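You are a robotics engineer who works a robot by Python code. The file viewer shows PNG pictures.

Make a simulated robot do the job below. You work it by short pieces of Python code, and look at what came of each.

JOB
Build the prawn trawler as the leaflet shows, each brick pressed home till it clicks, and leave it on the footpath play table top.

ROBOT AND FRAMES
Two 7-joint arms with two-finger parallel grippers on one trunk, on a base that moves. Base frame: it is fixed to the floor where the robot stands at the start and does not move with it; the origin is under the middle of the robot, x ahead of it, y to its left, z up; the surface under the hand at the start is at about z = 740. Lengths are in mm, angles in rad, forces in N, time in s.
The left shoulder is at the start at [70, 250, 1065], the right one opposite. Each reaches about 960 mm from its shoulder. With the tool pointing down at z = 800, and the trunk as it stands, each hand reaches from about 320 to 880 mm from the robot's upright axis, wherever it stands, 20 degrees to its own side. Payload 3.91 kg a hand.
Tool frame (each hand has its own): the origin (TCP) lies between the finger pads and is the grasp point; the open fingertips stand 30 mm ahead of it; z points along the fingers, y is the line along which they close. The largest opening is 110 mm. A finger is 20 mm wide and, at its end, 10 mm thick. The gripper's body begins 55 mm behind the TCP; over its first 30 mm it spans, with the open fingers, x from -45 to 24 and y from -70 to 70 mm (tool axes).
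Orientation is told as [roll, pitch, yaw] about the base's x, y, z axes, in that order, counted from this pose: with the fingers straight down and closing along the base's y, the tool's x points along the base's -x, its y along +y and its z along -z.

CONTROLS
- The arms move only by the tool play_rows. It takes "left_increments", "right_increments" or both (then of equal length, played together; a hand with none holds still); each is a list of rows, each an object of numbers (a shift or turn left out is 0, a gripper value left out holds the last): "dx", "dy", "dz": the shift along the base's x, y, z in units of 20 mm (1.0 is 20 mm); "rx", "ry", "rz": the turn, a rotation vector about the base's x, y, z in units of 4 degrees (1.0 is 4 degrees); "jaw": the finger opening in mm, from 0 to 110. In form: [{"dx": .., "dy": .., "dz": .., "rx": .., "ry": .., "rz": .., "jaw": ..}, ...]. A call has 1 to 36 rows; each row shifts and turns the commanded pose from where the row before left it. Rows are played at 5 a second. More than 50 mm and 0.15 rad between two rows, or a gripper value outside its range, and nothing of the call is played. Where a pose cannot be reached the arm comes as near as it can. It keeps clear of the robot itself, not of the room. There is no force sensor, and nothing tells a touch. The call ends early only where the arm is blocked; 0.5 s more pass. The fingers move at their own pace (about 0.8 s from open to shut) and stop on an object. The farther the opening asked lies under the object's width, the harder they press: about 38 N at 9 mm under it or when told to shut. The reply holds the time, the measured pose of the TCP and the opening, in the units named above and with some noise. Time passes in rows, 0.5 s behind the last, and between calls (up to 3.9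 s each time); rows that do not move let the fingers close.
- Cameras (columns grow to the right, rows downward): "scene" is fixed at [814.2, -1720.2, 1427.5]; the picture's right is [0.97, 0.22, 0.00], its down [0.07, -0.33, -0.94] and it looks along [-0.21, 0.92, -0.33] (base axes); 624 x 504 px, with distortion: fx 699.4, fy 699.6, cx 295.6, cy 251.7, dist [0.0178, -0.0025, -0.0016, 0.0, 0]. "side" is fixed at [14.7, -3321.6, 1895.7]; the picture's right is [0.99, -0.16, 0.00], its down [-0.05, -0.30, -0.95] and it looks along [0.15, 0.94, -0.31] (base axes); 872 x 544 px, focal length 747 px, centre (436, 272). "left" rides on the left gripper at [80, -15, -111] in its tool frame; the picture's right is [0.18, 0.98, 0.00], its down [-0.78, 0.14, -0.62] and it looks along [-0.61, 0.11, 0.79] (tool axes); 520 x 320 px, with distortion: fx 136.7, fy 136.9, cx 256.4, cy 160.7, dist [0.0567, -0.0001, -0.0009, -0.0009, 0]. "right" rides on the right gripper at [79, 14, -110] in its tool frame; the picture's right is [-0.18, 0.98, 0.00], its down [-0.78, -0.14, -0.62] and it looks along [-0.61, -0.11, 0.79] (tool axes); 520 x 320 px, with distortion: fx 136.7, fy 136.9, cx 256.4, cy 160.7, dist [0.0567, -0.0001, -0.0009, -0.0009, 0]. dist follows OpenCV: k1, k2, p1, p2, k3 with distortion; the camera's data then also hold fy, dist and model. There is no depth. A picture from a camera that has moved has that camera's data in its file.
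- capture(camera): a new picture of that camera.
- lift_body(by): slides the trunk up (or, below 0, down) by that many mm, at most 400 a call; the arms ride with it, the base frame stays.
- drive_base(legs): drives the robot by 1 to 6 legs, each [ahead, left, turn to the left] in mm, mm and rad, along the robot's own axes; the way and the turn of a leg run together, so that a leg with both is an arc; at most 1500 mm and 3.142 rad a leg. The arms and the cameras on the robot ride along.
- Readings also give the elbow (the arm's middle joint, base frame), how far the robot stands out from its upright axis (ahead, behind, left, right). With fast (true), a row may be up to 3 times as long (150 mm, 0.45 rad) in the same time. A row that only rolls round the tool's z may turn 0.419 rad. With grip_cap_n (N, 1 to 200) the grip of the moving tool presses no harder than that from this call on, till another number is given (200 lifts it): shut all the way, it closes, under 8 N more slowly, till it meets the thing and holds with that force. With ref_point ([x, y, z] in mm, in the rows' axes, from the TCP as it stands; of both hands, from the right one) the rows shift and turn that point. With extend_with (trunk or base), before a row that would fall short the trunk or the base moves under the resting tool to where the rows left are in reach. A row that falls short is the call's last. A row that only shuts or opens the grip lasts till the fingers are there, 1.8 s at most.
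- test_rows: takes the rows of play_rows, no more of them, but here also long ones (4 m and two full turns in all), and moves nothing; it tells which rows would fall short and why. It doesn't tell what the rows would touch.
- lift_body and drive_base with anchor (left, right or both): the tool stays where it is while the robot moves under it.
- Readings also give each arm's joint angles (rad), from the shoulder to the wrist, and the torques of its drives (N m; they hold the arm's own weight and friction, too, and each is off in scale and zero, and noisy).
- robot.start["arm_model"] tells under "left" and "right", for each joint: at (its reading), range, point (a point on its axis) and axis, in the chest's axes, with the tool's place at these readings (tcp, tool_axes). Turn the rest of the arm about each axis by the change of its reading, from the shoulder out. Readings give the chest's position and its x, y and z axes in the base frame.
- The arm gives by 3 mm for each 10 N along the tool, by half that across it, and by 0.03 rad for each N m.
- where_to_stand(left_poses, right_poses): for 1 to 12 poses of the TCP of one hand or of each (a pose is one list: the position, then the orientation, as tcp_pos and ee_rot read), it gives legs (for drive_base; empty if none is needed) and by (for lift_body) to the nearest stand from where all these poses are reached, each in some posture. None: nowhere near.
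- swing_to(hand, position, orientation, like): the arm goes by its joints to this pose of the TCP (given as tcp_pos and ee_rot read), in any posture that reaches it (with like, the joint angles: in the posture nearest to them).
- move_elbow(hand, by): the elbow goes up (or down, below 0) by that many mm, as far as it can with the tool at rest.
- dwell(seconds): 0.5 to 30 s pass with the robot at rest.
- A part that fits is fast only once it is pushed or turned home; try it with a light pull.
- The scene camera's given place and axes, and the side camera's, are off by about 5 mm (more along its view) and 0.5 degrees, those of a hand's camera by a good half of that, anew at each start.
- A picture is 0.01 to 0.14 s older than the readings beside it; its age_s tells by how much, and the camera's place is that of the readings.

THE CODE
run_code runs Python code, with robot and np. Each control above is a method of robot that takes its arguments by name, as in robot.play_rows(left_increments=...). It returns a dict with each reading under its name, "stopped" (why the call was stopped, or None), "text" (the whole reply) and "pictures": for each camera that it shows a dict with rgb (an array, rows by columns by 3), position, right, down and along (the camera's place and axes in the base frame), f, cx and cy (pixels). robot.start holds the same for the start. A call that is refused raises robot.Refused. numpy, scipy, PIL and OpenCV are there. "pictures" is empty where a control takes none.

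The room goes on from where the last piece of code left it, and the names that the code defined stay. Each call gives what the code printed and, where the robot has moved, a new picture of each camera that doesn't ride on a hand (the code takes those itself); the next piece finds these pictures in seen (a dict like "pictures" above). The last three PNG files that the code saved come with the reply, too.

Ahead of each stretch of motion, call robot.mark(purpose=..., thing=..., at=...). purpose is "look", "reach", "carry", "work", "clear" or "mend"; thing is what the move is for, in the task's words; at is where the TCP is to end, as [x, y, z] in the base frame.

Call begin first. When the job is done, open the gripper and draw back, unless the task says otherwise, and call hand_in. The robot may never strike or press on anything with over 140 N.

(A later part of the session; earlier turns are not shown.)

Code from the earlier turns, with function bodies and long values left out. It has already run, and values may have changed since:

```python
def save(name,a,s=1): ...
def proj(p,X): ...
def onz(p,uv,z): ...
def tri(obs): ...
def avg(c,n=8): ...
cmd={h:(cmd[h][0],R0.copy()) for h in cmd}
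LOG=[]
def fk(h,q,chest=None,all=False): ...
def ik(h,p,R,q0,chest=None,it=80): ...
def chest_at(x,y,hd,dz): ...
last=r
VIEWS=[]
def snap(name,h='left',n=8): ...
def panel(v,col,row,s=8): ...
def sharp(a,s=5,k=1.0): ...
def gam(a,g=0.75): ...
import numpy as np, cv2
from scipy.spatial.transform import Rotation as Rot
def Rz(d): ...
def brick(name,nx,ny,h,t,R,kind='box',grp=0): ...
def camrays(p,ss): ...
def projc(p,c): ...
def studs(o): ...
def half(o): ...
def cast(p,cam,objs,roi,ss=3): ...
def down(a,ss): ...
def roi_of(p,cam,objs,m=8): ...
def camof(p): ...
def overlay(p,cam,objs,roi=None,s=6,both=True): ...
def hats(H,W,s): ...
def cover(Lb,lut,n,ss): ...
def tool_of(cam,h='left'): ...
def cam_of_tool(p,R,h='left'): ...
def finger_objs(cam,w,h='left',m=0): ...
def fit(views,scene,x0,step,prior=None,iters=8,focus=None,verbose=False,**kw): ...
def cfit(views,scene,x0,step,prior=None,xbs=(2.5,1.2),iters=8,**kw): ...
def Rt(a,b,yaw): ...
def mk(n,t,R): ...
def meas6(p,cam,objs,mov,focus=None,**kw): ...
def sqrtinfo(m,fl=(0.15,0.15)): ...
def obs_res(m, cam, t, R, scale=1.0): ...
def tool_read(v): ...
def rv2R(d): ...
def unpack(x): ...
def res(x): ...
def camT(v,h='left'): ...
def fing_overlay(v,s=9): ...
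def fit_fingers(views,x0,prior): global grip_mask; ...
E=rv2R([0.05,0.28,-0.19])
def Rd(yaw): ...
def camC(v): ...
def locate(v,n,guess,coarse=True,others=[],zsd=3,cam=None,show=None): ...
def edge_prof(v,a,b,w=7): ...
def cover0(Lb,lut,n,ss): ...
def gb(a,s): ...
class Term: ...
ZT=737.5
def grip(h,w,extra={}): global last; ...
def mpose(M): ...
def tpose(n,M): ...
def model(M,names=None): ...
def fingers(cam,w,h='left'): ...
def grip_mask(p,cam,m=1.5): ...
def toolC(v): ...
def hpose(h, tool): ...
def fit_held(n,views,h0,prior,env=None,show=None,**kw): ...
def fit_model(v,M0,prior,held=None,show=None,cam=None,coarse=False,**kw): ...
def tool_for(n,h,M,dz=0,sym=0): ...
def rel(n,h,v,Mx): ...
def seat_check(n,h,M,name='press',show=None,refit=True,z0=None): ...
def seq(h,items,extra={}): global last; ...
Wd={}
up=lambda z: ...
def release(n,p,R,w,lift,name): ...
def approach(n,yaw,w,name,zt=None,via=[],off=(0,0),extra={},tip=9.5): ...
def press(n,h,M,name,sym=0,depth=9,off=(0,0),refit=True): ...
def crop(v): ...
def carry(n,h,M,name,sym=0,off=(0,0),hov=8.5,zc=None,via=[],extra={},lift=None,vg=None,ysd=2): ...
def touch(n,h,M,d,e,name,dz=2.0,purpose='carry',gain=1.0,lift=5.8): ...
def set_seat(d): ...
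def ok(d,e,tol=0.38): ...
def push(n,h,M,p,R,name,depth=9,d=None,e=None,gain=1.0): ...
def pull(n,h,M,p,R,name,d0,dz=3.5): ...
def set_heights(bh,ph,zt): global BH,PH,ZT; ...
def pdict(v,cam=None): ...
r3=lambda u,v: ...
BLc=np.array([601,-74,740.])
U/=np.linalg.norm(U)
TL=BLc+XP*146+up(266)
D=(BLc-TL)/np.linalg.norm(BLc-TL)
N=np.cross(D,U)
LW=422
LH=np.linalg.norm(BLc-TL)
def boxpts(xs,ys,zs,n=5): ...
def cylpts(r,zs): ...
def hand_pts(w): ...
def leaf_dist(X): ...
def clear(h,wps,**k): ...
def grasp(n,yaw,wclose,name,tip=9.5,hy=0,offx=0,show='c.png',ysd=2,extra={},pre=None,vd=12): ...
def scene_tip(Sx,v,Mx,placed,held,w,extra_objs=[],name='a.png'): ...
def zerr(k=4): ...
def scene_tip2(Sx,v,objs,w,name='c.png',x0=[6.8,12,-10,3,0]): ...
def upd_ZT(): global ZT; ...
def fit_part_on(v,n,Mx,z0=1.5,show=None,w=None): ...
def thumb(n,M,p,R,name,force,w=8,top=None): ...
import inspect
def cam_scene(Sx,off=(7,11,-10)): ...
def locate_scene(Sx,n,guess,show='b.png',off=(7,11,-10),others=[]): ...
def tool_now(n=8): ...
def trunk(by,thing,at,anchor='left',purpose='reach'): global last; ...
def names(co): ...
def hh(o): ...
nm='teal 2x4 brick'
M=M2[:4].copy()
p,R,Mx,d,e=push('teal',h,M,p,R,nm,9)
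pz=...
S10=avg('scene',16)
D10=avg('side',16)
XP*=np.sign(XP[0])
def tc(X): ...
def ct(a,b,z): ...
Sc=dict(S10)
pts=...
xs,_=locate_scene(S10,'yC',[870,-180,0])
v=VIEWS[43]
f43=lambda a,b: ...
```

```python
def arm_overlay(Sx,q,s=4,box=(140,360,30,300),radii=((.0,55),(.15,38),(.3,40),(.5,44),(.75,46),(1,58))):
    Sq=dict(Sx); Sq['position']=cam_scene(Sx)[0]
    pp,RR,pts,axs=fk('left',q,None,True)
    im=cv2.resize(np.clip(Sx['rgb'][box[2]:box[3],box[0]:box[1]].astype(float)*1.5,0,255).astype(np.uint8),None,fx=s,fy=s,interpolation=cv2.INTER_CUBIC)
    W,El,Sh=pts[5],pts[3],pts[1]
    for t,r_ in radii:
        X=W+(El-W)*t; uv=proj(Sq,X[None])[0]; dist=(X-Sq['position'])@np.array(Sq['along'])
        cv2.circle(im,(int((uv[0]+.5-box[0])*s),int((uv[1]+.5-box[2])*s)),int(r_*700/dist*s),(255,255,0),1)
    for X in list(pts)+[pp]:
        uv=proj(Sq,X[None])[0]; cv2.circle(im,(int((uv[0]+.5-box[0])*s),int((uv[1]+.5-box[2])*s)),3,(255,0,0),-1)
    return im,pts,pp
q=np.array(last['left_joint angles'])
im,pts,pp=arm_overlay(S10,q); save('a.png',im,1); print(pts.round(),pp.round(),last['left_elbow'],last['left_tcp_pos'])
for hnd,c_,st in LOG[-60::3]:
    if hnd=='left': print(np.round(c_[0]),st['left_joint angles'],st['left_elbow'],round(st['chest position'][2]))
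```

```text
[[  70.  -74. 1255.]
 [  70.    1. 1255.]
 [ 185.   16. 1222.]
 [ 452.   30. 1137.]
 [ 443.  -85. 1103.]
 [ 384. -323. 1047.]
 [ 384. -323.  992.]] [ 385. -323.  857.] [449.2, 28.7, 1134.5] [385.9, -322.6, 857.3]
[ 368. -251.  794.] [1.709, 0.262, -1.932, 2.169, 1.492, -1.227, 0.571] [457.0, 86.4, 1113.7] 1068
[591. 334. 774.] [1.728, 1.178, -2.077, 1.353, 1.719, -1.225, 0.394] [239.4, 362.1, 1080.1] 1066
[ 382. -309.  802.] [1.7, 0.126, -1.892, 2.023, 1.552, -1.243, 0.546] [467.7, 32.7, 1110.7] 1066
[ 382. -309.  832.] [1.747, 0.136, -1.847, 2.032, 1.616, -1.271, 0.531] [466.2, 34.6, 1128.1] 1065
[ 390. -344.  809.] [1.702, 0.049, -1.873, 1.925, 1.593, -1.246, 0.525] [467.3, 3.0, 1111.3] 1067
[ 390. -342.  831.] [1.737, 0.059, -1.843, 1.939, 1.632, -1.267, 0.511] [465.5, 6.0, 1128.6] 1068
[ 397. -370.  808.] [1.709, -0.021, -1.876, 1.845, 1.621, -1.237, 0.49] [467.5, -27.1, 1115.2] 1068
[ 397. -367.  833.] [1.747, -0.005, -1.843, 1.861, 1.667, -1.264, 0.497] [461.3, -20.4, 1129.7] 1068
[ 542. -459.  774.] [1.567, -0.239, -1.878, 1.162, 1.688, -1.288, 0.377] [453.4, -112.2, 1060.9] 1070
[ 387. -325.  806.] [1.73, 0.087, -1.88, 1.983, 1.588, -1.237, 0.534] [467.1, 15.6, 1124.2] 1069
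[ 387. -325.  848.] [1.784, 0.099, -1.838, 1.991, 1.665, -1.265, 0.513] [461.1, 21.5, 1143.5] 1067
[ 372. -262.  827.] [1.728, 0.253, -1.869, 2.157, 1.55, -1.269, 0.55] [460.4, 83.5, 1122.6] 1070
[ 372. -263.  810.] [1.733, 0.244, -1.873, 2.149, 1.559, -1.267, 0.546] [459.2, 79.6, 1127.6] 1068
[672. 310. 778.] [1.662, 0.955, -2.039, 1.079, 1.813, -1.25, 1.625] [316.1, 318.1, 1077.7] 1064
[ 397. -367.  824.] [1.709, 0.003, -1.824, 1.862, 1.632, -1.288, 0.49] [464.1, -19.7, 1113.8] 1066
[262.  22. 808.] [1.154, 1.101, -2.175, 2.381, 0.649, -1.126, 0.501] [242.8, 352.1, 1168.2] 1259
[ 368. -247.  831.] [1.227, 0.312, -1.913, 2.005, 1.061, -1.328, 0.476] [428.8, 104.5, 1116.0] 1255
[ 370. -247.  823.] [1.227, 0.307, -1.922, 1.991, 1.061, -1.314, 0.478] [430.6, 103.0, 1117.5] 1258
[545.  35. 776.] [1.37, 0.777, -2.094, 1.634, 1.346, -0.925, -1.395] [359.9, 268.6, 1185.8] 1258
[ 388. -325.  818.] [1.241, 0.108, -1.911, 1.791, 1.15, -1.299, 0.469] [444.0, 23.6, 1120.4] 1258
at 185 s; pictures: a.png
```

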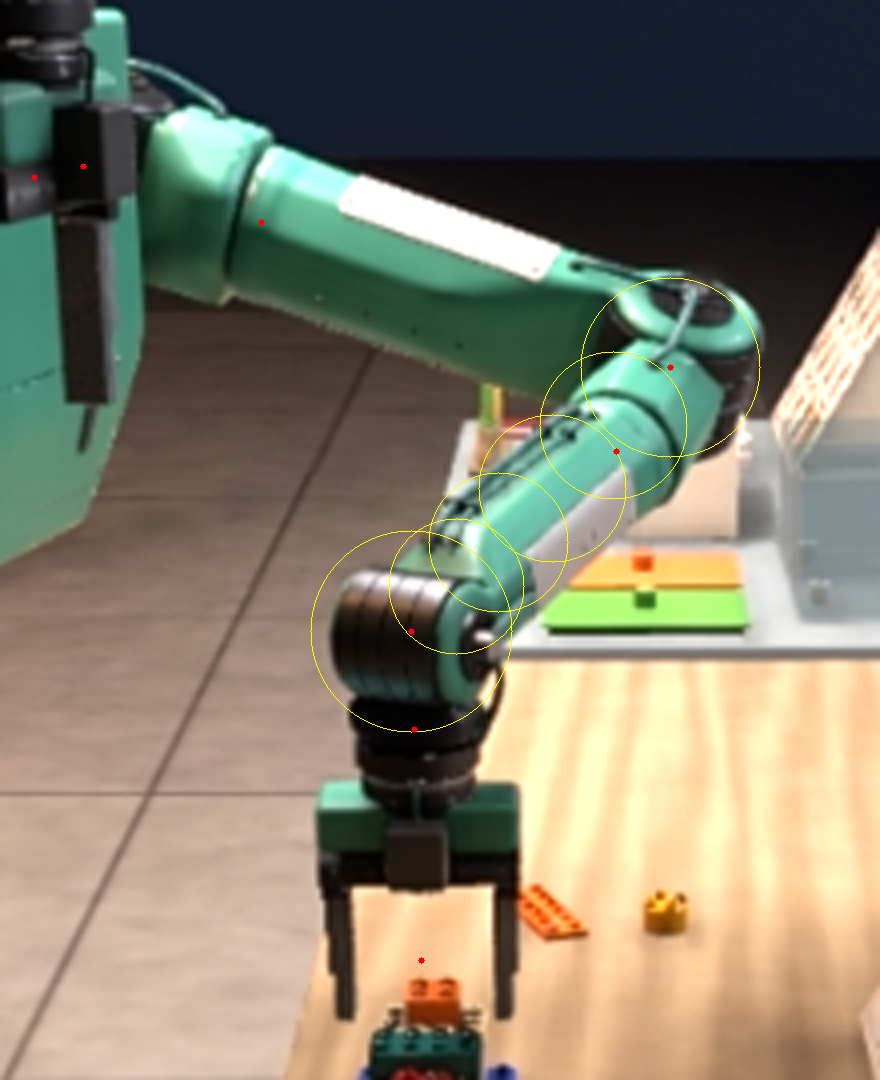

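```python
def env_dist(X):
    """distance of points to the leaflet, its support, the glass"""
    X=np.atleast_2d(X); a=(X-BLc)@XP; b=(X-BLc)@U; z=X[:,2]
    d1=leaf_dist(X)
    # support: wedge, u 77..344, back face from (182,740) to (112,945)
    nb=np.array([205,70.]);nb/=np.linalg.norm(nb)
    back=(a-182)*nb[0]+(z-740)*nb[1]; front=(X-TL)@N
    out=np.maximum(np.maximum(back,front),0); du=np.maximum(0,np.maximum(77-b,b-344))
    d2=np.hypot(out,du)
    d3=np.where(b<-380,350,385)-a
    return np.minimum(np.minimum(d1,d2),d3)
def arm_clear(Sh,El,W):
    t=np.linspace(0,1,16)[:,None]; rr=np.interp(t[:,0],[0,.08,.15,.6,.85,1],[55,48,41,43,50,62])
    c1=(env_dist(W+(El-W)*t)-rr).min(); c2=(env_dist(El+(Sh-El)*t)-62).min()
    return min(c1,c2)
def elbows(Sh,W,n=19,L1=400.5,L2=370.5):
    d=np.linalg.norm(W-Sh)
    if d>752: return []
    ax=(W-Sh)/d; a=(L1**2-L2**2+d*d)/(2*d); r=np.sqrt(L1**2-a*a)
    lf=np.cross([0,0,1.],ax); lf/=np.linalg.norm(lf); upv=np.cross(ax,lf)
    return [(sw,Sh+ax*a+r*(np.cos(np.radians(sw))*lf+np.sin(np.radians(sw))*upv)) for sw in np.linspace(0,90,n)]
def shoulder(bx,bu,hd,dz):
    c=ct(bx,bu,1066+dz); a=np.radians(13.4-hd); return c+Rz(np.degrees(a))@np.array([68.5,250.8,-1.5])
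PC=ct(237,168,749)
def wrist(tu,tx):
    ax=np.array([0,0,1.])-U*np.tan(np.radians(tu))+XP*np.tan(np.radians(tx)); ax/=np.linalg.norm(ax); return PC+ax*220
for (bx,bu,hd) in [(-625,32,13.4),(-525,32,13.4),(-525,-70,13.4),(-475,0,13.4),(-425,0,13.4),(-525,0,30),(-475,-50,30),(-425,0,30),(-475,-100,45),(-425,-100,45),(-425,0,45),(-425,-150,60)]:
    row=[]
    for tu,tx in [(0,0),(0,12),(15,0),(15,12),(30,0),(30,12),(45,0)]:
        W=wrist(tu,tx); best=(-99,0,0); nat=-99
        for dz in range(-60,441,50):
            Sh=shoulder(bx,bu,hd,dz)
            for sw,El in elbows(Sh,W,10):
                c=arm_clear(Sh,El,W)
                if c>best[0]+.5: best=(c,dz,sw)
                if sw==20: nat=max(nat,c)
        row.append('%4.0f/%4.0f(%4d,%2d)'%(nat,*best))
    print((bx,bu,hd),' '.join(row))
```

```text
(-625, 32, 13.4)  -99/ -99(   0, 0)  -99/ -99(   0, 0)  -99/ -99(   0, 0)  -99/ -99(   0, 0)  -99/ -99(   0, 0)  -99/ -99(   0, 0)  -99/ -99(   0, 0)
(-525, 32, 13.4)  -34/ -26(  40,80)  -99/ -99(   0, 0)  -33/ -19(  90,70)  -32/ -32( -60, 0)    1/  10( -60, 0)    7/  16( -60, 0)   40/  47( -60, 0)
(-525, -70, 13.4)  -99/ -99(   0, 0)  -99/ -99(   0, 0)  -99/ -99(   0, 0)  -99/ -99(   0, 0)   -0/   7( -60, 0)  -99/ -99(   0, 0)   43/  49( -60, 0)
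(-475, 0, 13.4)  -22/ -10(  90,70)  -35/ -31( -60,90)  -18/  -4(  90,70)   -9/   3( -60, 0)   17/  27( -60, 0)   31/  42( -60, 0)   54/  61( -60, 0)
(-425, 0, 13.4)   -1/  10( 140,60)   -0/  18(  90,70)    1/  14( -60, 0)   17/  31( -60, 0)   29/  40( -60, 0)   49/  53( -60, 0)   63/  68( -60, 0)
(-525, 0, 30)  -11/   3( 140,60)  -15/   6(  90,70)  -10/   5( 140,60)   -3/  14(  90,70)   18/  28( -60, 0)   32/  45( -60, 0)   53/  61( -60, 0)
(-475, -50, 30)    2/  13( 140,50)    4/  22(  90,60)    4/  17( -60, 0)   22/  36( -60, 0)   31/  43( -60, 0)   52/  53( -60, 0)   65/  68( -60, 0)
(-425, 0, 30)   26/  33( 140,50)   43/  47(  40,40)   25/  34( 190,50)   46/  49( -60, 0)   39/  52( -60, 0)   53/  53( -60, 0)   68/  68( -60, 0)
(-475, -100, 45)   19/  26( 140,40)   30/  45( 140,60)   21/  31( -60, 0)   42/  49( -60, 0)   40/  52( -60, 0)   53/  53( -60, 0)   68/  68( -60, 0)
(-425, -100, 45)   37/  40( 140,40)   47/  47( -60, 0)   38/  46( -60, 0)   49/  49( -60, 0)   51/  57( -60, 0)   53/  53( -60, 0)   68/  68( -60, 0)
(-425, 0, 45)   40/  42(  90,30)   47/  47( -60, 0)   37/  43( 140,40)   49/  49( -60, 0)   43/  55( -60, 0)   53/  53( -60, 0)   68/  68( -60, 0)
(-425, -150, 60)   43/  43( -60, 0)   47/  47( -60, 0)   46/  46( -60, 0)   49/  49( -60, 0)   55/  57( -60, 0)   53/  53( -60, 0)   68/  68( -60, 0)
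at 185 s; pictures: none, as the robot has not moved
```

```python
print('poles',tc(onz(D10,[[44,449],[77,261]],0)))
def chest_t(bx,bu,hd,dz):
    c=ct(bx,bu,0); return chest_at(c[0],c[1],np.radians(13.4-hd),dz)
JOBS={'mast lo':((378,-277,845),-76.6),'mast hi':((378,-277,935),-76.6),'g1 seat':((337,-295,925),-76.6),'lb':((735,365,776),-65),'lb hi':((735,365,830),-65),'yB':((552,-275,776),-76.6),'yC':((871,-182,776),-76.6),'blk':((630,133,773),-79),'blk hi':((630,133,815),-79),'op':((357,73,773),-56),'op hi':((357,73,815),-56),'g1':((652,-6,776),-76),'r1':((426,-489,776),-76)}
def best_ik(P,yw,ch):
    b=None
    for q0 in ([1.4,.4,-1.95,1.8,1.3,-1.2,0],[1.2,1.2,-2.1,2.3,.7,-1.1,0],[1.6,1.1,-2,1.2,1.7,-1.2,0]):
        r_=ik('left',np.array(P,float),E@Rd(yw),q0,ch,it=50)
        if b is None or (r_[1]<.5,r_[2])>(b[1]<.5,b[2]): b=r_
        if b[1]<.5 and b[2]>.25: break
    return b
print(list(JOBS))
for st in [(-440,-150,60,190),(-440,-150,60,290),(-440,-200,60,190),(-440,-200,60,290),(-440,-150,45,190),(-440,-150,45,290),(-440,-100,45,240),(-440,-200,75,190),(-440,-250,75,190),(-440,-300,75,140)]:
    ch=chest_t(*st); row=[]
    for k,(P,yw) in JOBS.items():
        qq,err,mg=best_ik(P,yw,ch); row.append('%5.2f'%(mg if err<.5 else -err/100))
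    Sh=shoulder(*st); W=wrist(0,0); W2=wrist(0,8)
    print(st,' '.join(row),'| yC',[int(arm_clear(Sh,El,W)) for sw,El in elbows(Sh,W,7)][:4],[int(arm_clear(Sh,El,W2)) for sw,El in elbows(Sh,W2,7)][:4])
```

```text
poles [[-1856.  -576.    -0.]
 [-1836. -3861.     0.]]
['mast lo', 'mast hi', 'g1 seat', 'lb', 'lb hi', 'yB', 'yC', 'blk', 'blk hi', 'op', 'op hi', 'g1', 'r1']
(-440, -150, 60, 190)  0.45  0.33  0.40  0.76  0.63  0.67  0.82  0.34  0.25  0.04 -0.55  0.41  0.41 | yC [26, 38, 41, 40] [39, 55, 61, 62]
(-440, -150, 60, 290)  0.58  0.47  0.53  0.71  0.82  0.77  0.95  0.59  0.48  0.33  0.21  0.65  0.33 | yC [24, 33, 37, 38] [37, 49, 55, 57]
(-440, -200, 60, 190)  0.58  0.48  0.54  0.77  0.66  0.68  0.80  0.36  0.27  0.06 -0.37  0.48  0.30 | yC [22, 33, 37, 37] [33, 47, 55, 56]
(-440, -200, 60, 290)  0.60  0.58  0.57  1.00  0.87  0.77  0.79  0.61  0.50  0.35  0.23  0.71  0.17 | yC [19, 26, 30, 32] [30, 38, 44, 46]
(-440, -150, 45, 190)  0.49  0.47  0.36  0.84  0.74  0.64  0.75  0.42  0.33  0.07 -0.30  0.55  0.08 | yC [9, 22, 27, 28] [17, 32, 40, 43]
(-440, -150, 45, 290)  0.52  0.50  0.40  1.07  0.93  0.66  0.59  0.66  0.55  0.36  0.23  0.78 -0.50 | yC [7, 13, 18, 19] []
(-440, -100, 45, 240)  0.53  0.41  0.42  0.99  0.88  0.67  0.82  0.51  0.42  0.19  0.07  0.59  0.18 | yC [15, 26, 31, 33] [25, 40, 47, 50]
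(-440, -200, 75, 190)  0.41  0.29  0.36  0.78  0.65  0.63  0.92  0.32  0.23  0.04 -0.55  0.37  0.66 | yC [31, 41, 42, 41] [44, 59, 62, 62]
(-440, -250, 75, 190)  0.54  0.43  0.50  0.75  0.55  0.73  0.88  0.33  0.24  0.06 -0.44  0.44  0.55 | yC [28, 38, 41, 40] [40, 54, 60, 62]
(-440, -300, 75, 140)  0.61  0.54  0.60  0.61  0.46  0.68  0.77  0.26  0.18 -0.30 -1.09  0.42  0.47 | yC [24, 34, 37, 36] [36, 46, 53, 55]
at 185 s; pictures: none, as the robot has not moved
```

```python
nm='yellow round brick'
Wd['yA']=np.array([445,69.7,739,-10.7])
v=approach('yA',-100.7,48,nm,zt=835,via=[(np.array([410,-200,858.]),Rd(-84),48,42)])
```

```text
leaflet clearance 140 (row 7 of 12), at the end 167
left t 188.6 pos [441.8  71.7 805.4] err [-3.2  2.  -1.9] rot err deg [-0.15  0.14 -0.27] w 47.7 stopped None
view 79 pre yA mount [  80.2  -13.7 -112.1]
yA [443.47  68.55 736.96 -11.49] sd [0.11 0.31 0.55 0.4 ] rms 3.1
at 189 s; pictures: scene, side, b.png, a.png
```

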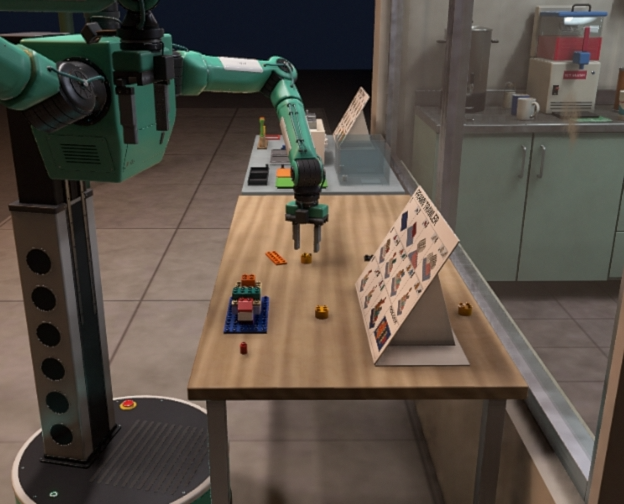

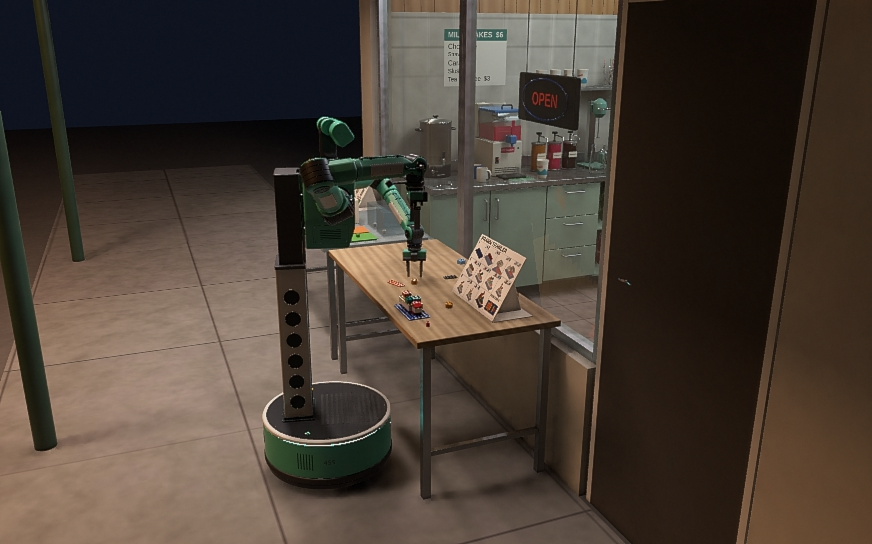

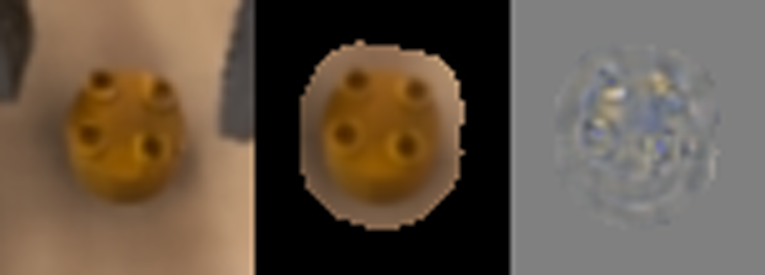

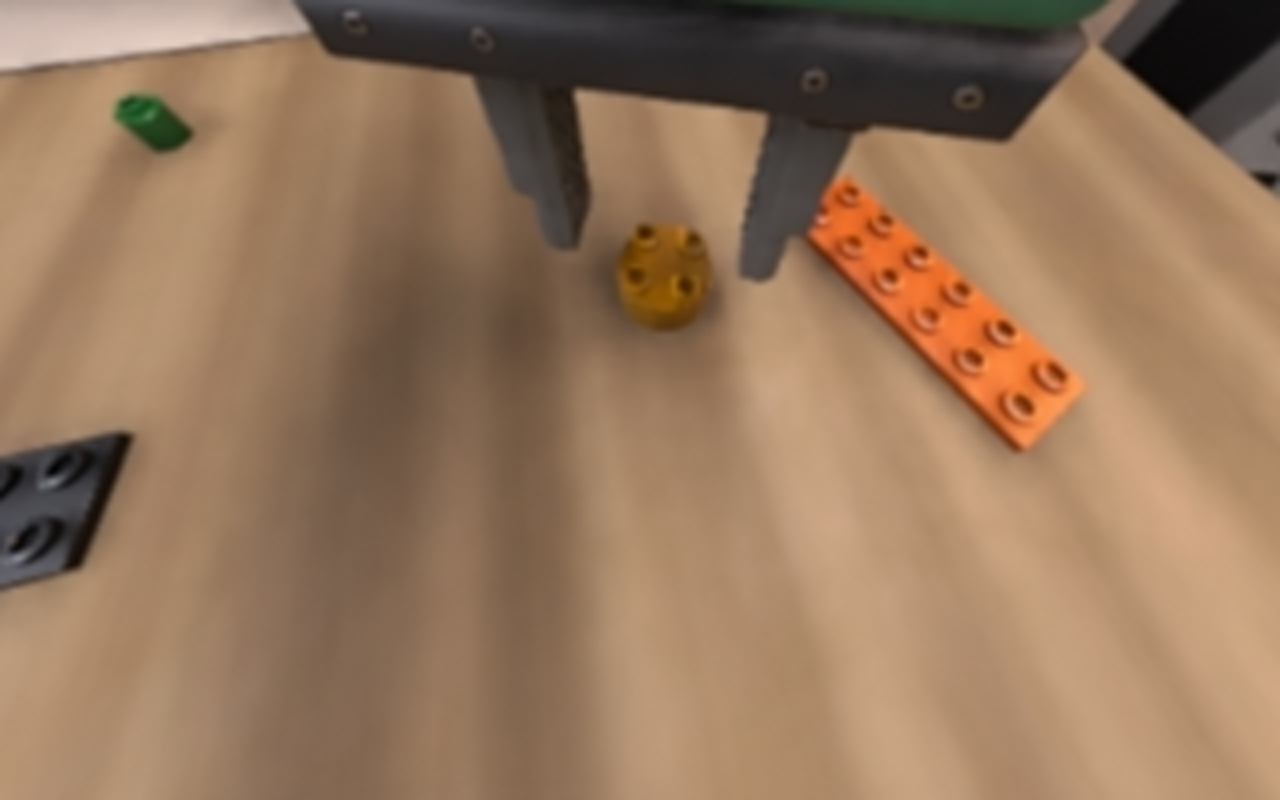

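```python
upd_ZT();print(ZT)
vg,h=grasp('yA',-101.2,18,nm,tip=9.5,ysd=5)
save('a.png',vg['rgb'][:200,100:420][::-1,::-1],4)
h2=fit_held('yA',[vg],h,[3,1,2,5,.1,.1],show='b.png')
```

```text
739.1931466246333
leaflet clearance 162 (row 2 of 3), at the end 162
left t 190.0 pos [439.9  71.6 774.5] err [-3.4  2.2 -4.2] rot err deg [-0.04  0.41 -0.23] w 30.2 stopped None
view 80 grip yA mount [  78.3  -14.4 -112.6]
held yA [-0.28  0.56 39.51 -0.77 -0.02  0.  ] sd [0.14 0.12 0.1  0.54 0.1  0.1 ] [3.9]
held yA [-2.04  1.06 42.64 -0.56 -0.02  0.02] sd [0.33 0.14 0.52 0.57 0.1  0.1 ] [4.2]
at 190 s; pictures: scene, side, c.png, a.png, b.png
```

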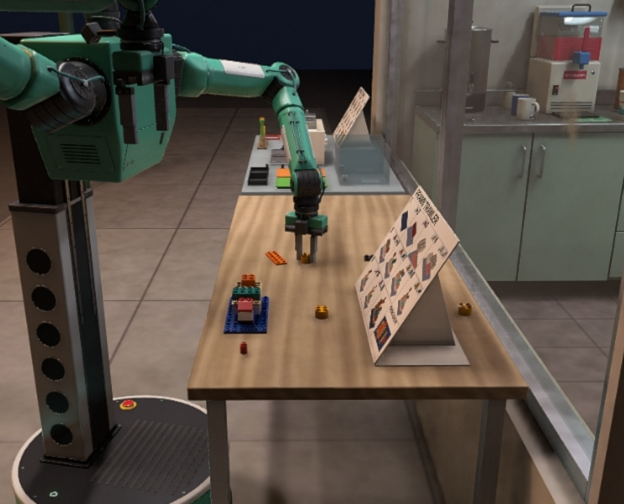

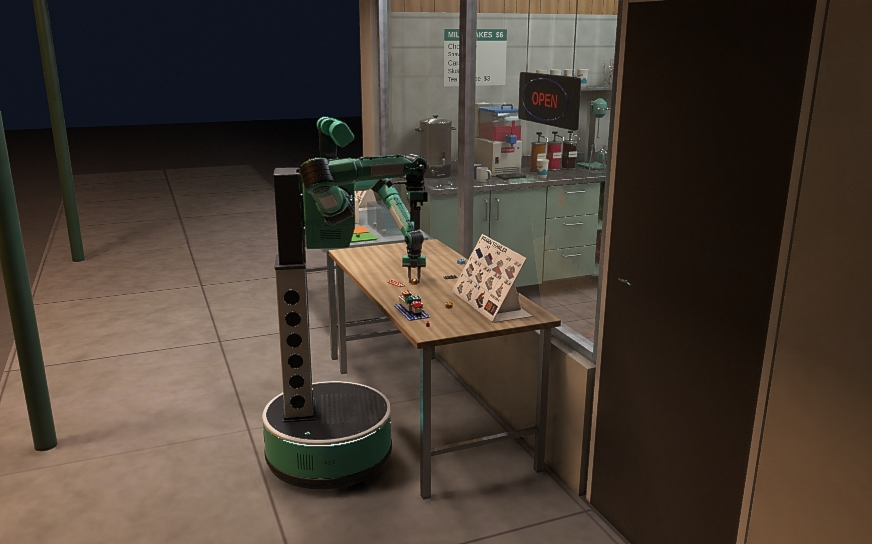

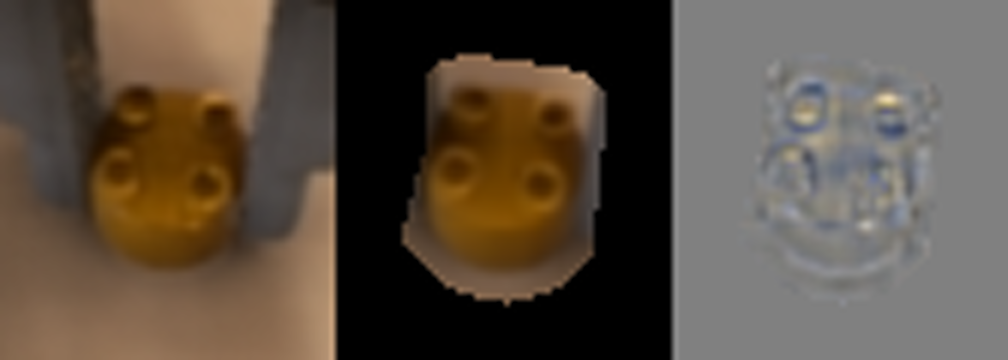

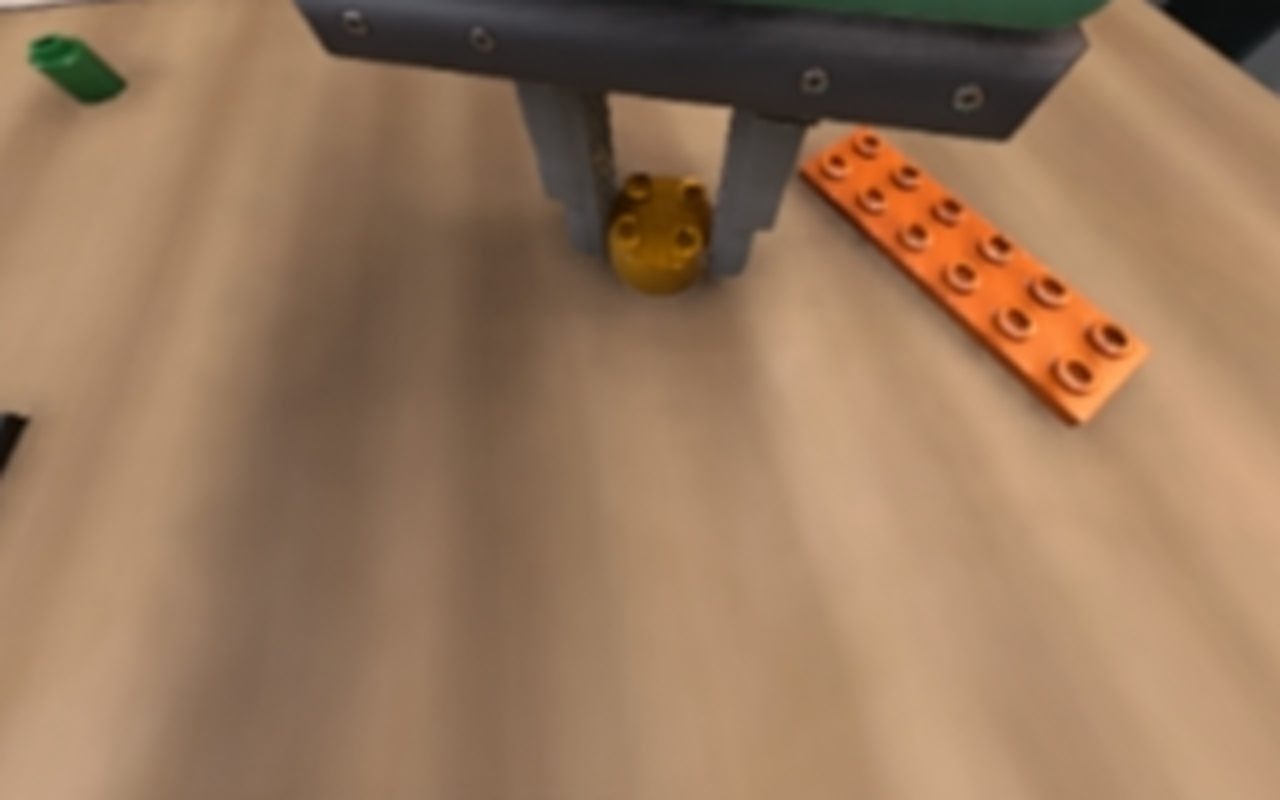

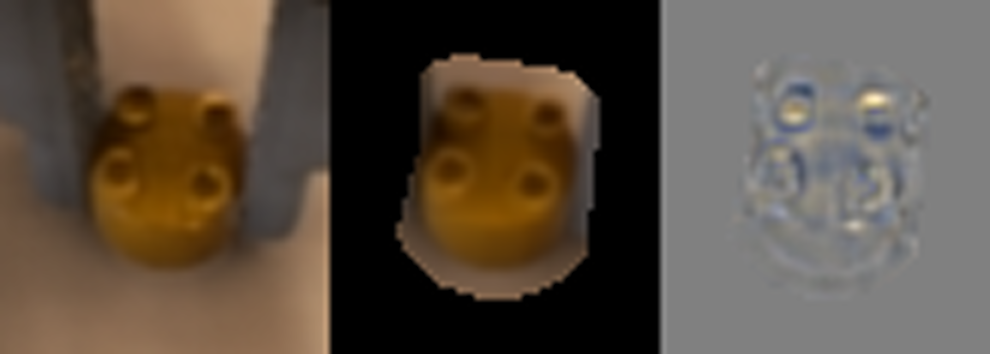

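```python
xo=locate(vg,'op',np.r_[Wd['op'][:2],739,Wd['op'][3]],zsd=6); xo2=locate(VIEWS[79],'op',xo,zsd=6)
print(cmd['left'][0][2]-xo[2], tool_read(vg)[0]-vg['cmd'][0])
h[2]=39.2; h[1]=0.18
h=fit_held('yA',[vg],h,[3,.1,.1,5,.1,.1]); h[1]=0.18; h[3]=(h[3]-0.2)/2
vh,M2,h,d,e=carry('yA',h,M,nm,vg=vg,ysd=.6,off=(2.4,0),zc=862,via=[(np.array([425,-180,862.]),Rd(-84),None,42)])
```

```text
op [355.57  71.77 740.08 -56.1 ] sd [0.08 0.06 0.12 0.06] rms 4.1
op [355.34  71.69 738.61 -55.88] sd [0.09 0.06 0.15 0.07] rms 3.5
38.614363212036324 [-3.6541749   1.40847261 -3.78666509]
held yA [-0.14  0.26 39.24 -0.94 -0.02 -0.02] sd [0.14 0.08 0.1  0.58 0.1  0.1 ] [3.8]
leaflet clearance 154 (row 3 of 14), at the end 245
left t 193.9 pos [ 374.6 -278.7  836. ] err [-3.4  1.2 -2.1] rot err deg [-0.18  0.18 -0.48] w 30.2 stopped None
view 81 hover yA mount [  81.1  -14.3 -109.8]
model [ 384.6  -309.05  739.64  -76.25    0.03   -0.05] sd [0.05 0.05 0.11 0.03 0.05 0.04] 3.5
held yA [-0.1   0.82 39.26 -0.55 -0.04  0.01] sd [0.09 0.09 0.1  0.35 0.1  0.1 ] [3.8, 3.2]
  part off its seat (i,j,up) [2.17 1.37 8.17] deg [-0.02 -0.05 -0.45]
at 194 s; pictures: scene, side, a.png, b.png, c.png
```

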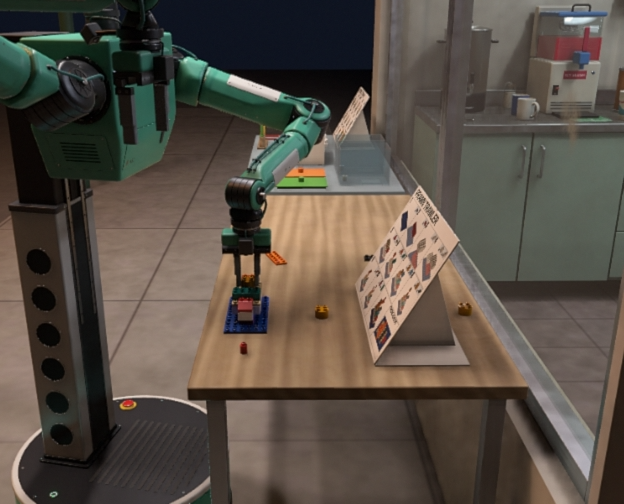

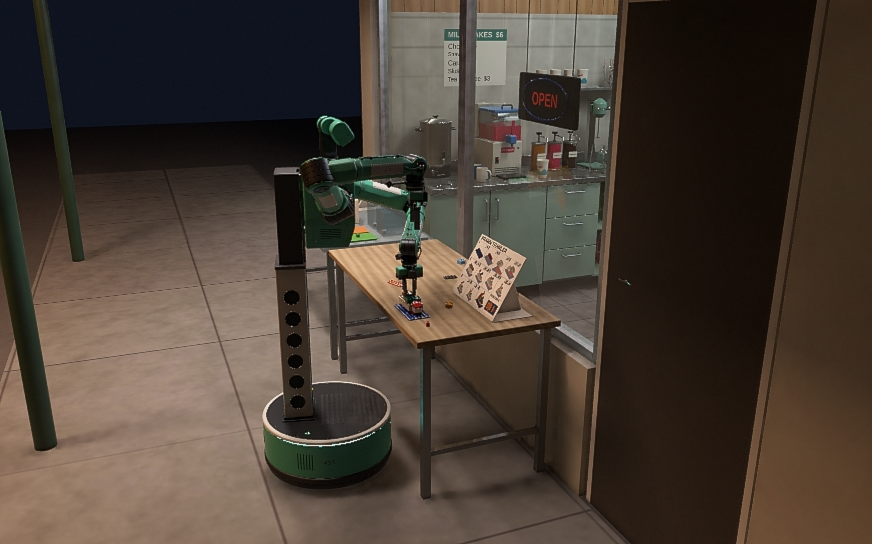

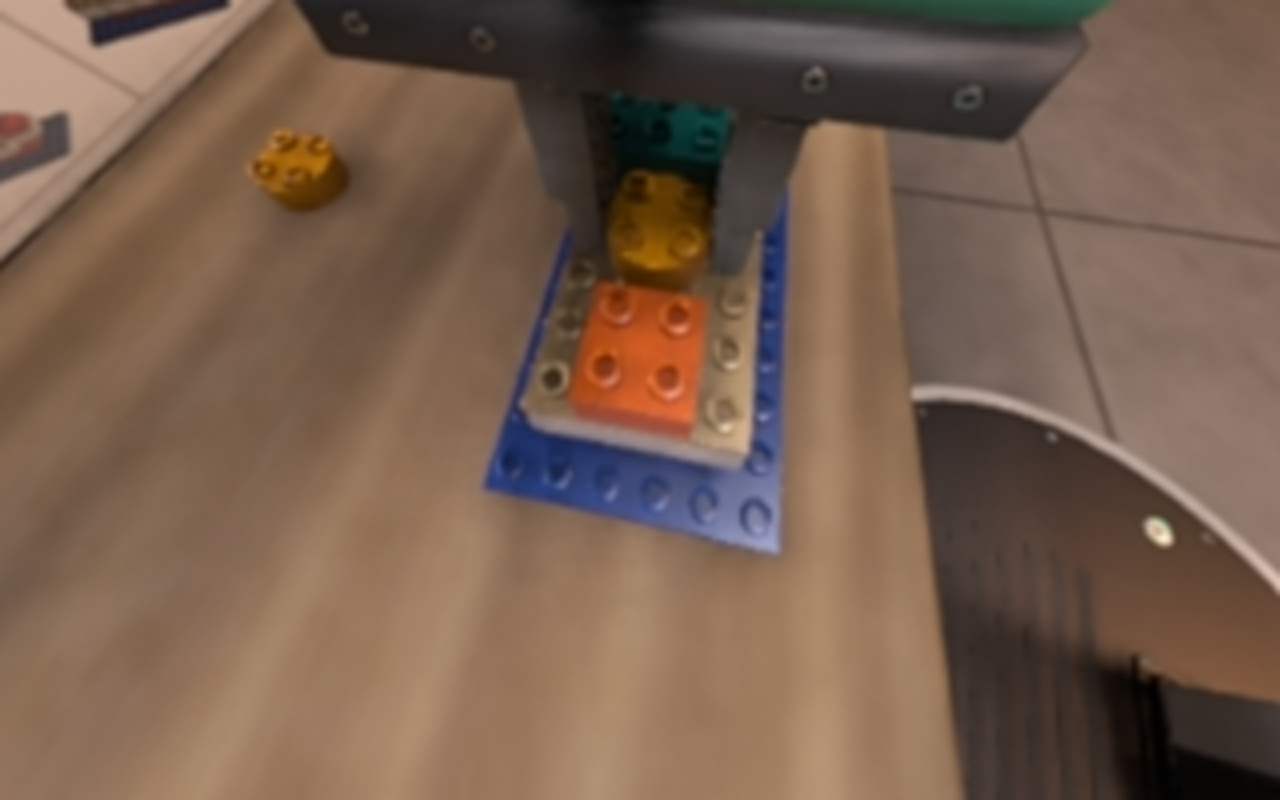

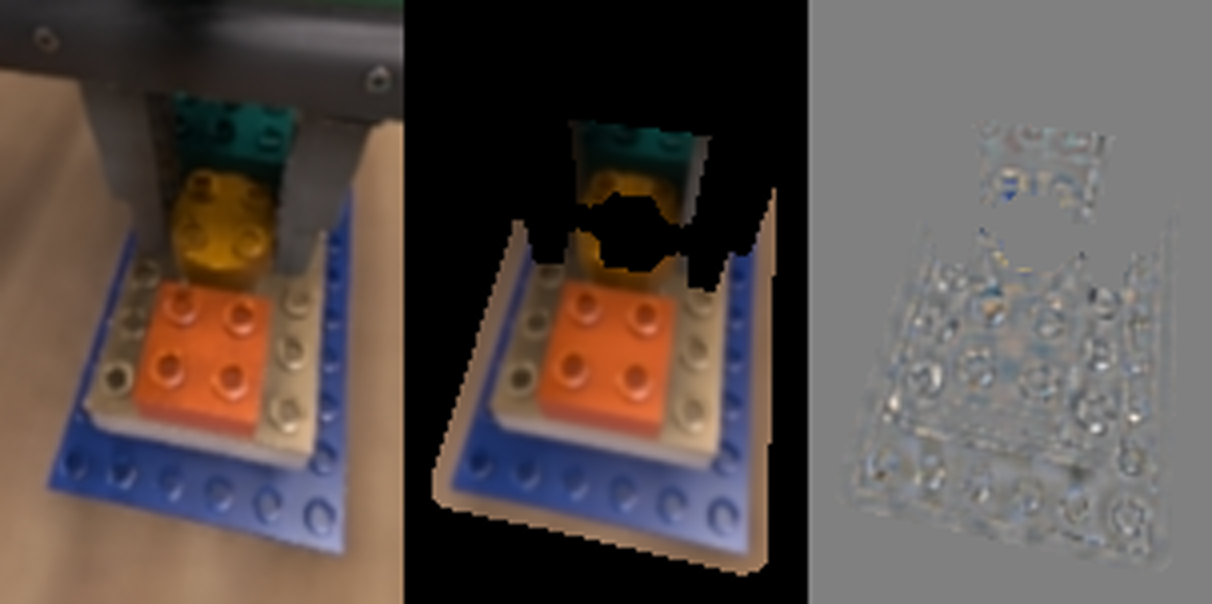

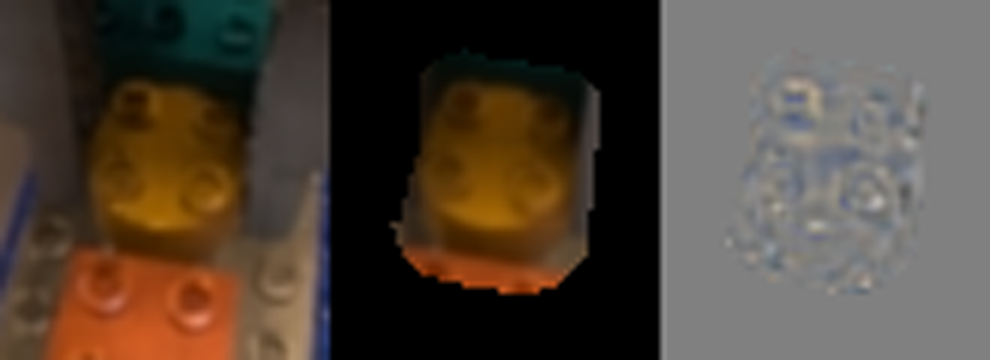

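```python
h[1]=0.28; d,e=rel('yA',h,vh,M2)
M=M2[:4].copy(); set_seat(d); d[0]-=0.1; d[1]-=0.2
p,R,Mx,d,e=touch('yA',h,M,d,e,nm,dz=1.2,lift=5.5)
print(ok(d,e,0.45))
```

```text
part off its seat (i,j,up) [2.18 0.83 8.17] deg [-0.02 -0.05 -0.45]
seat z 829.91
left t 195.2 pos [ 373.6 -276.2  829.6] err [-3.1  1.8 -1.5] rot err deg [-0.01  0.22 -0.47] w 30.2 stopped None
view 82 touch yA mount [  80.3  -14.5 -111.9]
model [ 385.1  -309.18  738.24  -75.85   -0.16   -0.17] sd [0.06 0.05 0.11 0.04 0.05 0.04] 3.1
  part off its seat (i,j,up) [ 0.   -0.08  2.72] deg [-0.1   0.17 -0.39]
True
at 195 s; pictures: scene, side, a.png
```

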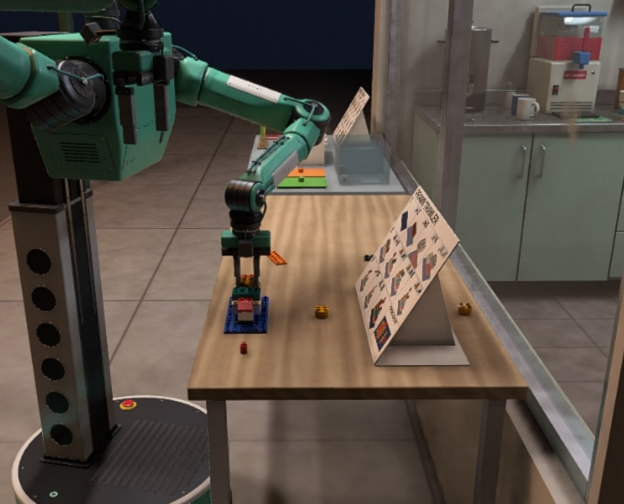

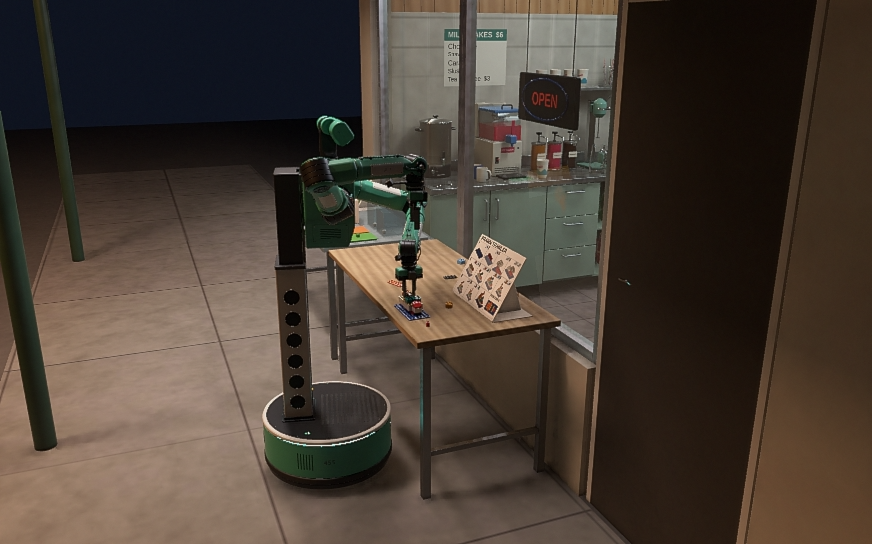

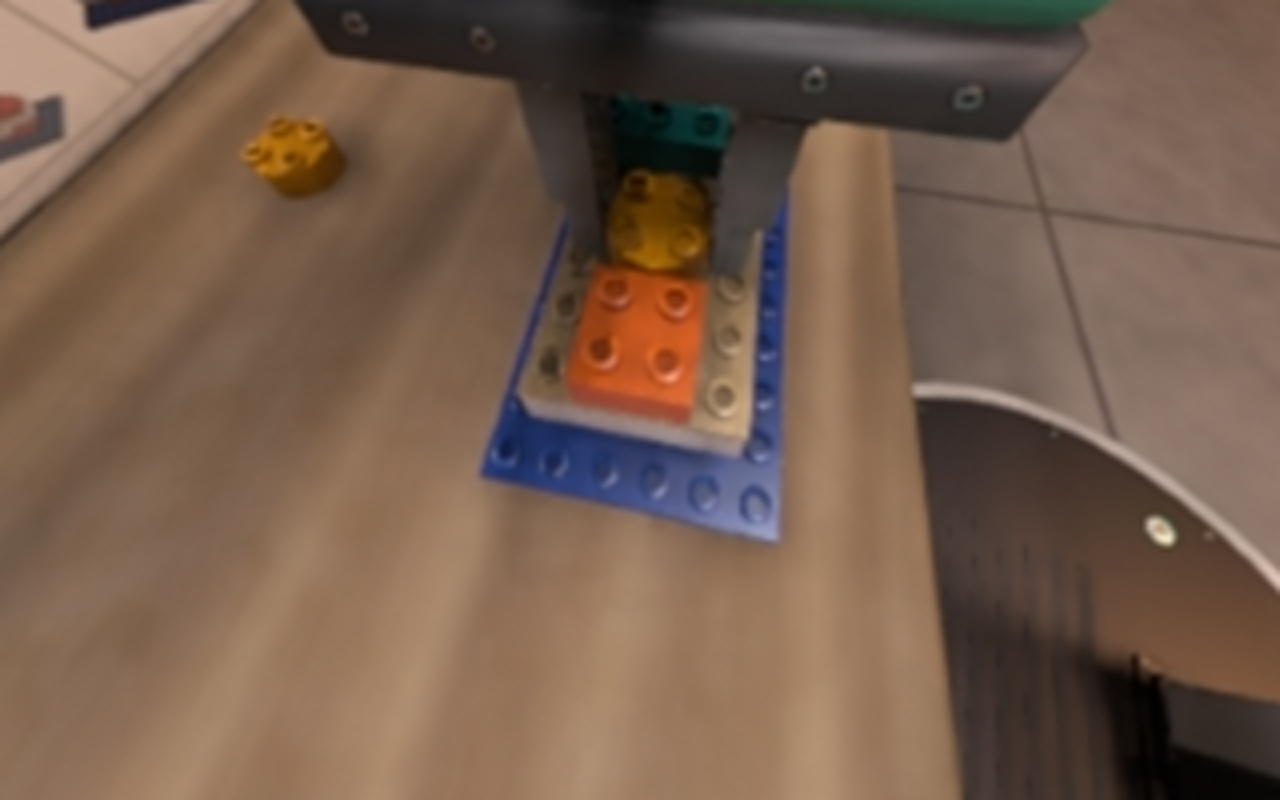

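```python
p,R,Mx,d,e=push('yA',h,M,p,R,nm,7)
```

```text
left t 196.1 pos [ 373.9 -276.3  827.5] err [-2.8  1.7  4.6] rot err deg [ 0.01  0.11 -0.47] w 30.2 stopped None
view 83 press yA mount [  81.2  -15.4 -111.1]
model [ 385.05 -309.14  733.04  -75.78   -0.11   -0.05] sd [0.05 0.04 0.1  0.03 0.05 0.04] 3.1
  part off its seat (i,j,up) [-0.03 -0.11 -0.32] deg [ 0.01  0.09 -0.47]
  force about 22 N [15.91, -1.36, 6.95, 0.69, 0.16, 0.2, 0.15]
at 196 s; pictures: scene, side, a.png
```

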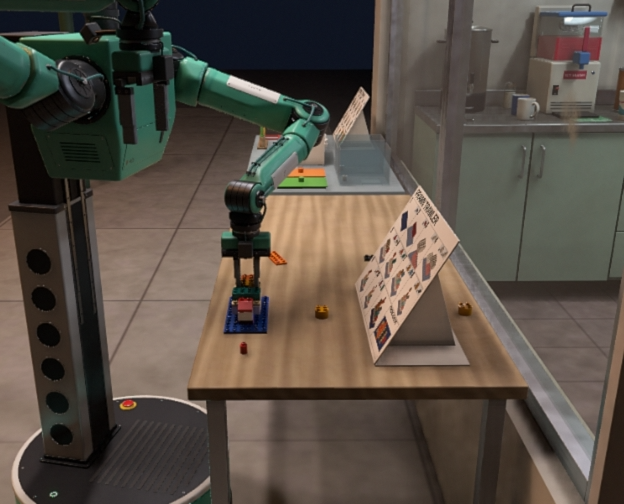

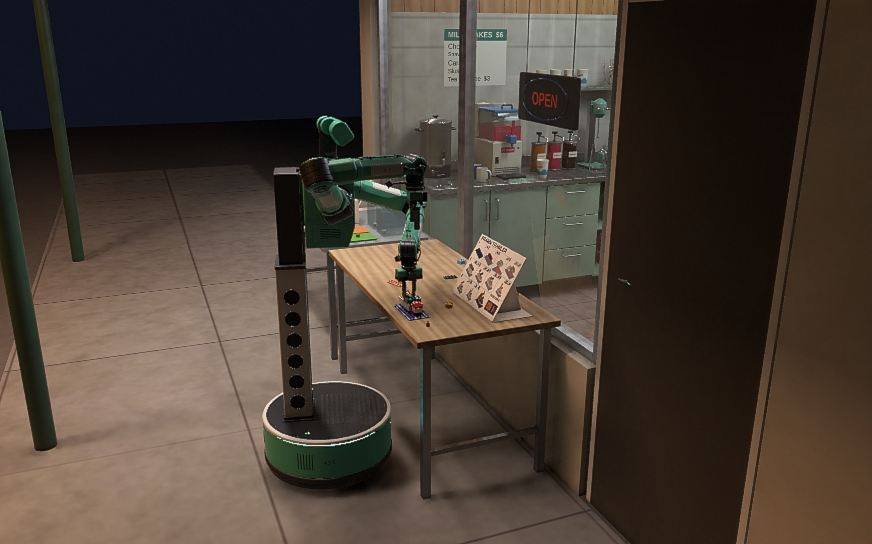

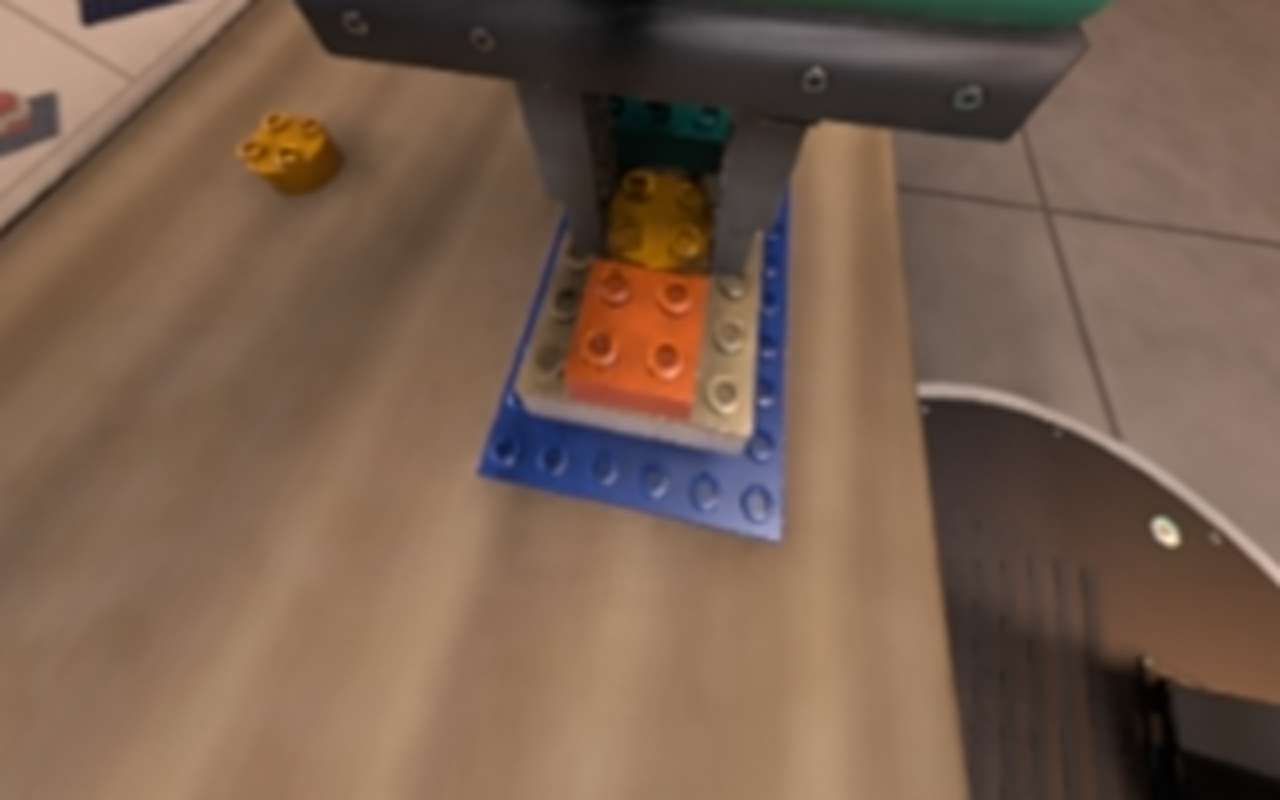

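```python
M[:2]=Mx[:2];M[3]=Mx[3]
release('yA',p+up(d[2]),R,48,30,nm)
a0,Ra0=tool_now(); off0=cmd['left'][0]-a0; Roff=Ra0.T@(E@cmd['left'][1]); print(off0, np.degrees(Rot.from_matrix(Roff).as_rotvec()))
tgt=ct(-440,-155,0); x_,y_,hd_=last['robot x, y, heading']; th=np.radians(13.4-62)-hd_
dv=Rz(-np.degrees(hd_+th/2))@np.array([tgt[0]-x_,tgt[1]-y_,0])/np.sinc(th/2/np.pi)
print(tgt,dv,th)
robot.mark(purpose='reach',thing='light-blue 2x2 brick',at=[735,365,778])
last=robot.lift_body(by=85); print(last['left_tcp_pos'],last['chest position'],last['stopped'])
last=robot.drive_base(legs=[[float(dv[0]),float(dv[1]),float(th)]]); print(last['text'])
```

```text
left t 198.1 pos [ 372.4 -275.6  856.7] err [-4.3  2.4 -2.9] rot err deg [-0.1   0.08  0.04] w 47.9 stopped None
[ 4.12484103 -1.10075635  3.61077463] [-0.01364342 -0.06866958  0.12707111]
[137.04826492 -25.27846964   0.        ] [ 31.48038143 265.39274675   0.        ] -0.8462300164692442
[372.7, -276.4, 940.9] [1.5, -248.7, 1341.9] None
clock: 202.6
left_tcp_pos: [362.9, -320.1, 941.6]
left_ee_rot: [0.002, -0.002, -2.157]
left_width: 47.9
left_joint angles: [1.299, 0.23, -1.906, 1.969, 1.157, -1.323, 0.52]
left_joint torques: [23.94, -1.43, 13.93, 2.53, 0.16, -0.18, 0.13]
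left_elbow: [672.7, -139.0, 1226.2]
right_tcp_pos: [28.9, -584.5, 1340.4]
right_ee_rot: [0.002, 0.002, -0.841]
right_width: 110.2
right_joint angles: [0.433, 2.096, -0.157, 2.185, 2.143, -1.546, 0.449]
right_joint torques: [3.35, 16.14, 8.75, -4.77, -0.05, -0.04, 0.19]
right_elbow: [-308.0, -425.2, 1530.1]
trunk travel left (down, up): [-775.0, 165.0]
robot x, y, heading: [136.8, -24.0, -0.842]
stands out: [525.0, 290.0, 394.0, 684.0]
chest position: [135.5, -24.7, 1341.4]
chest axes: [[0.6666, -0.7454, -0.0013], [0.7454, 0.6666, 0.0006], [0.0005, -0.0014, 1.0]]
at 203 s; pictures: scene, side
```

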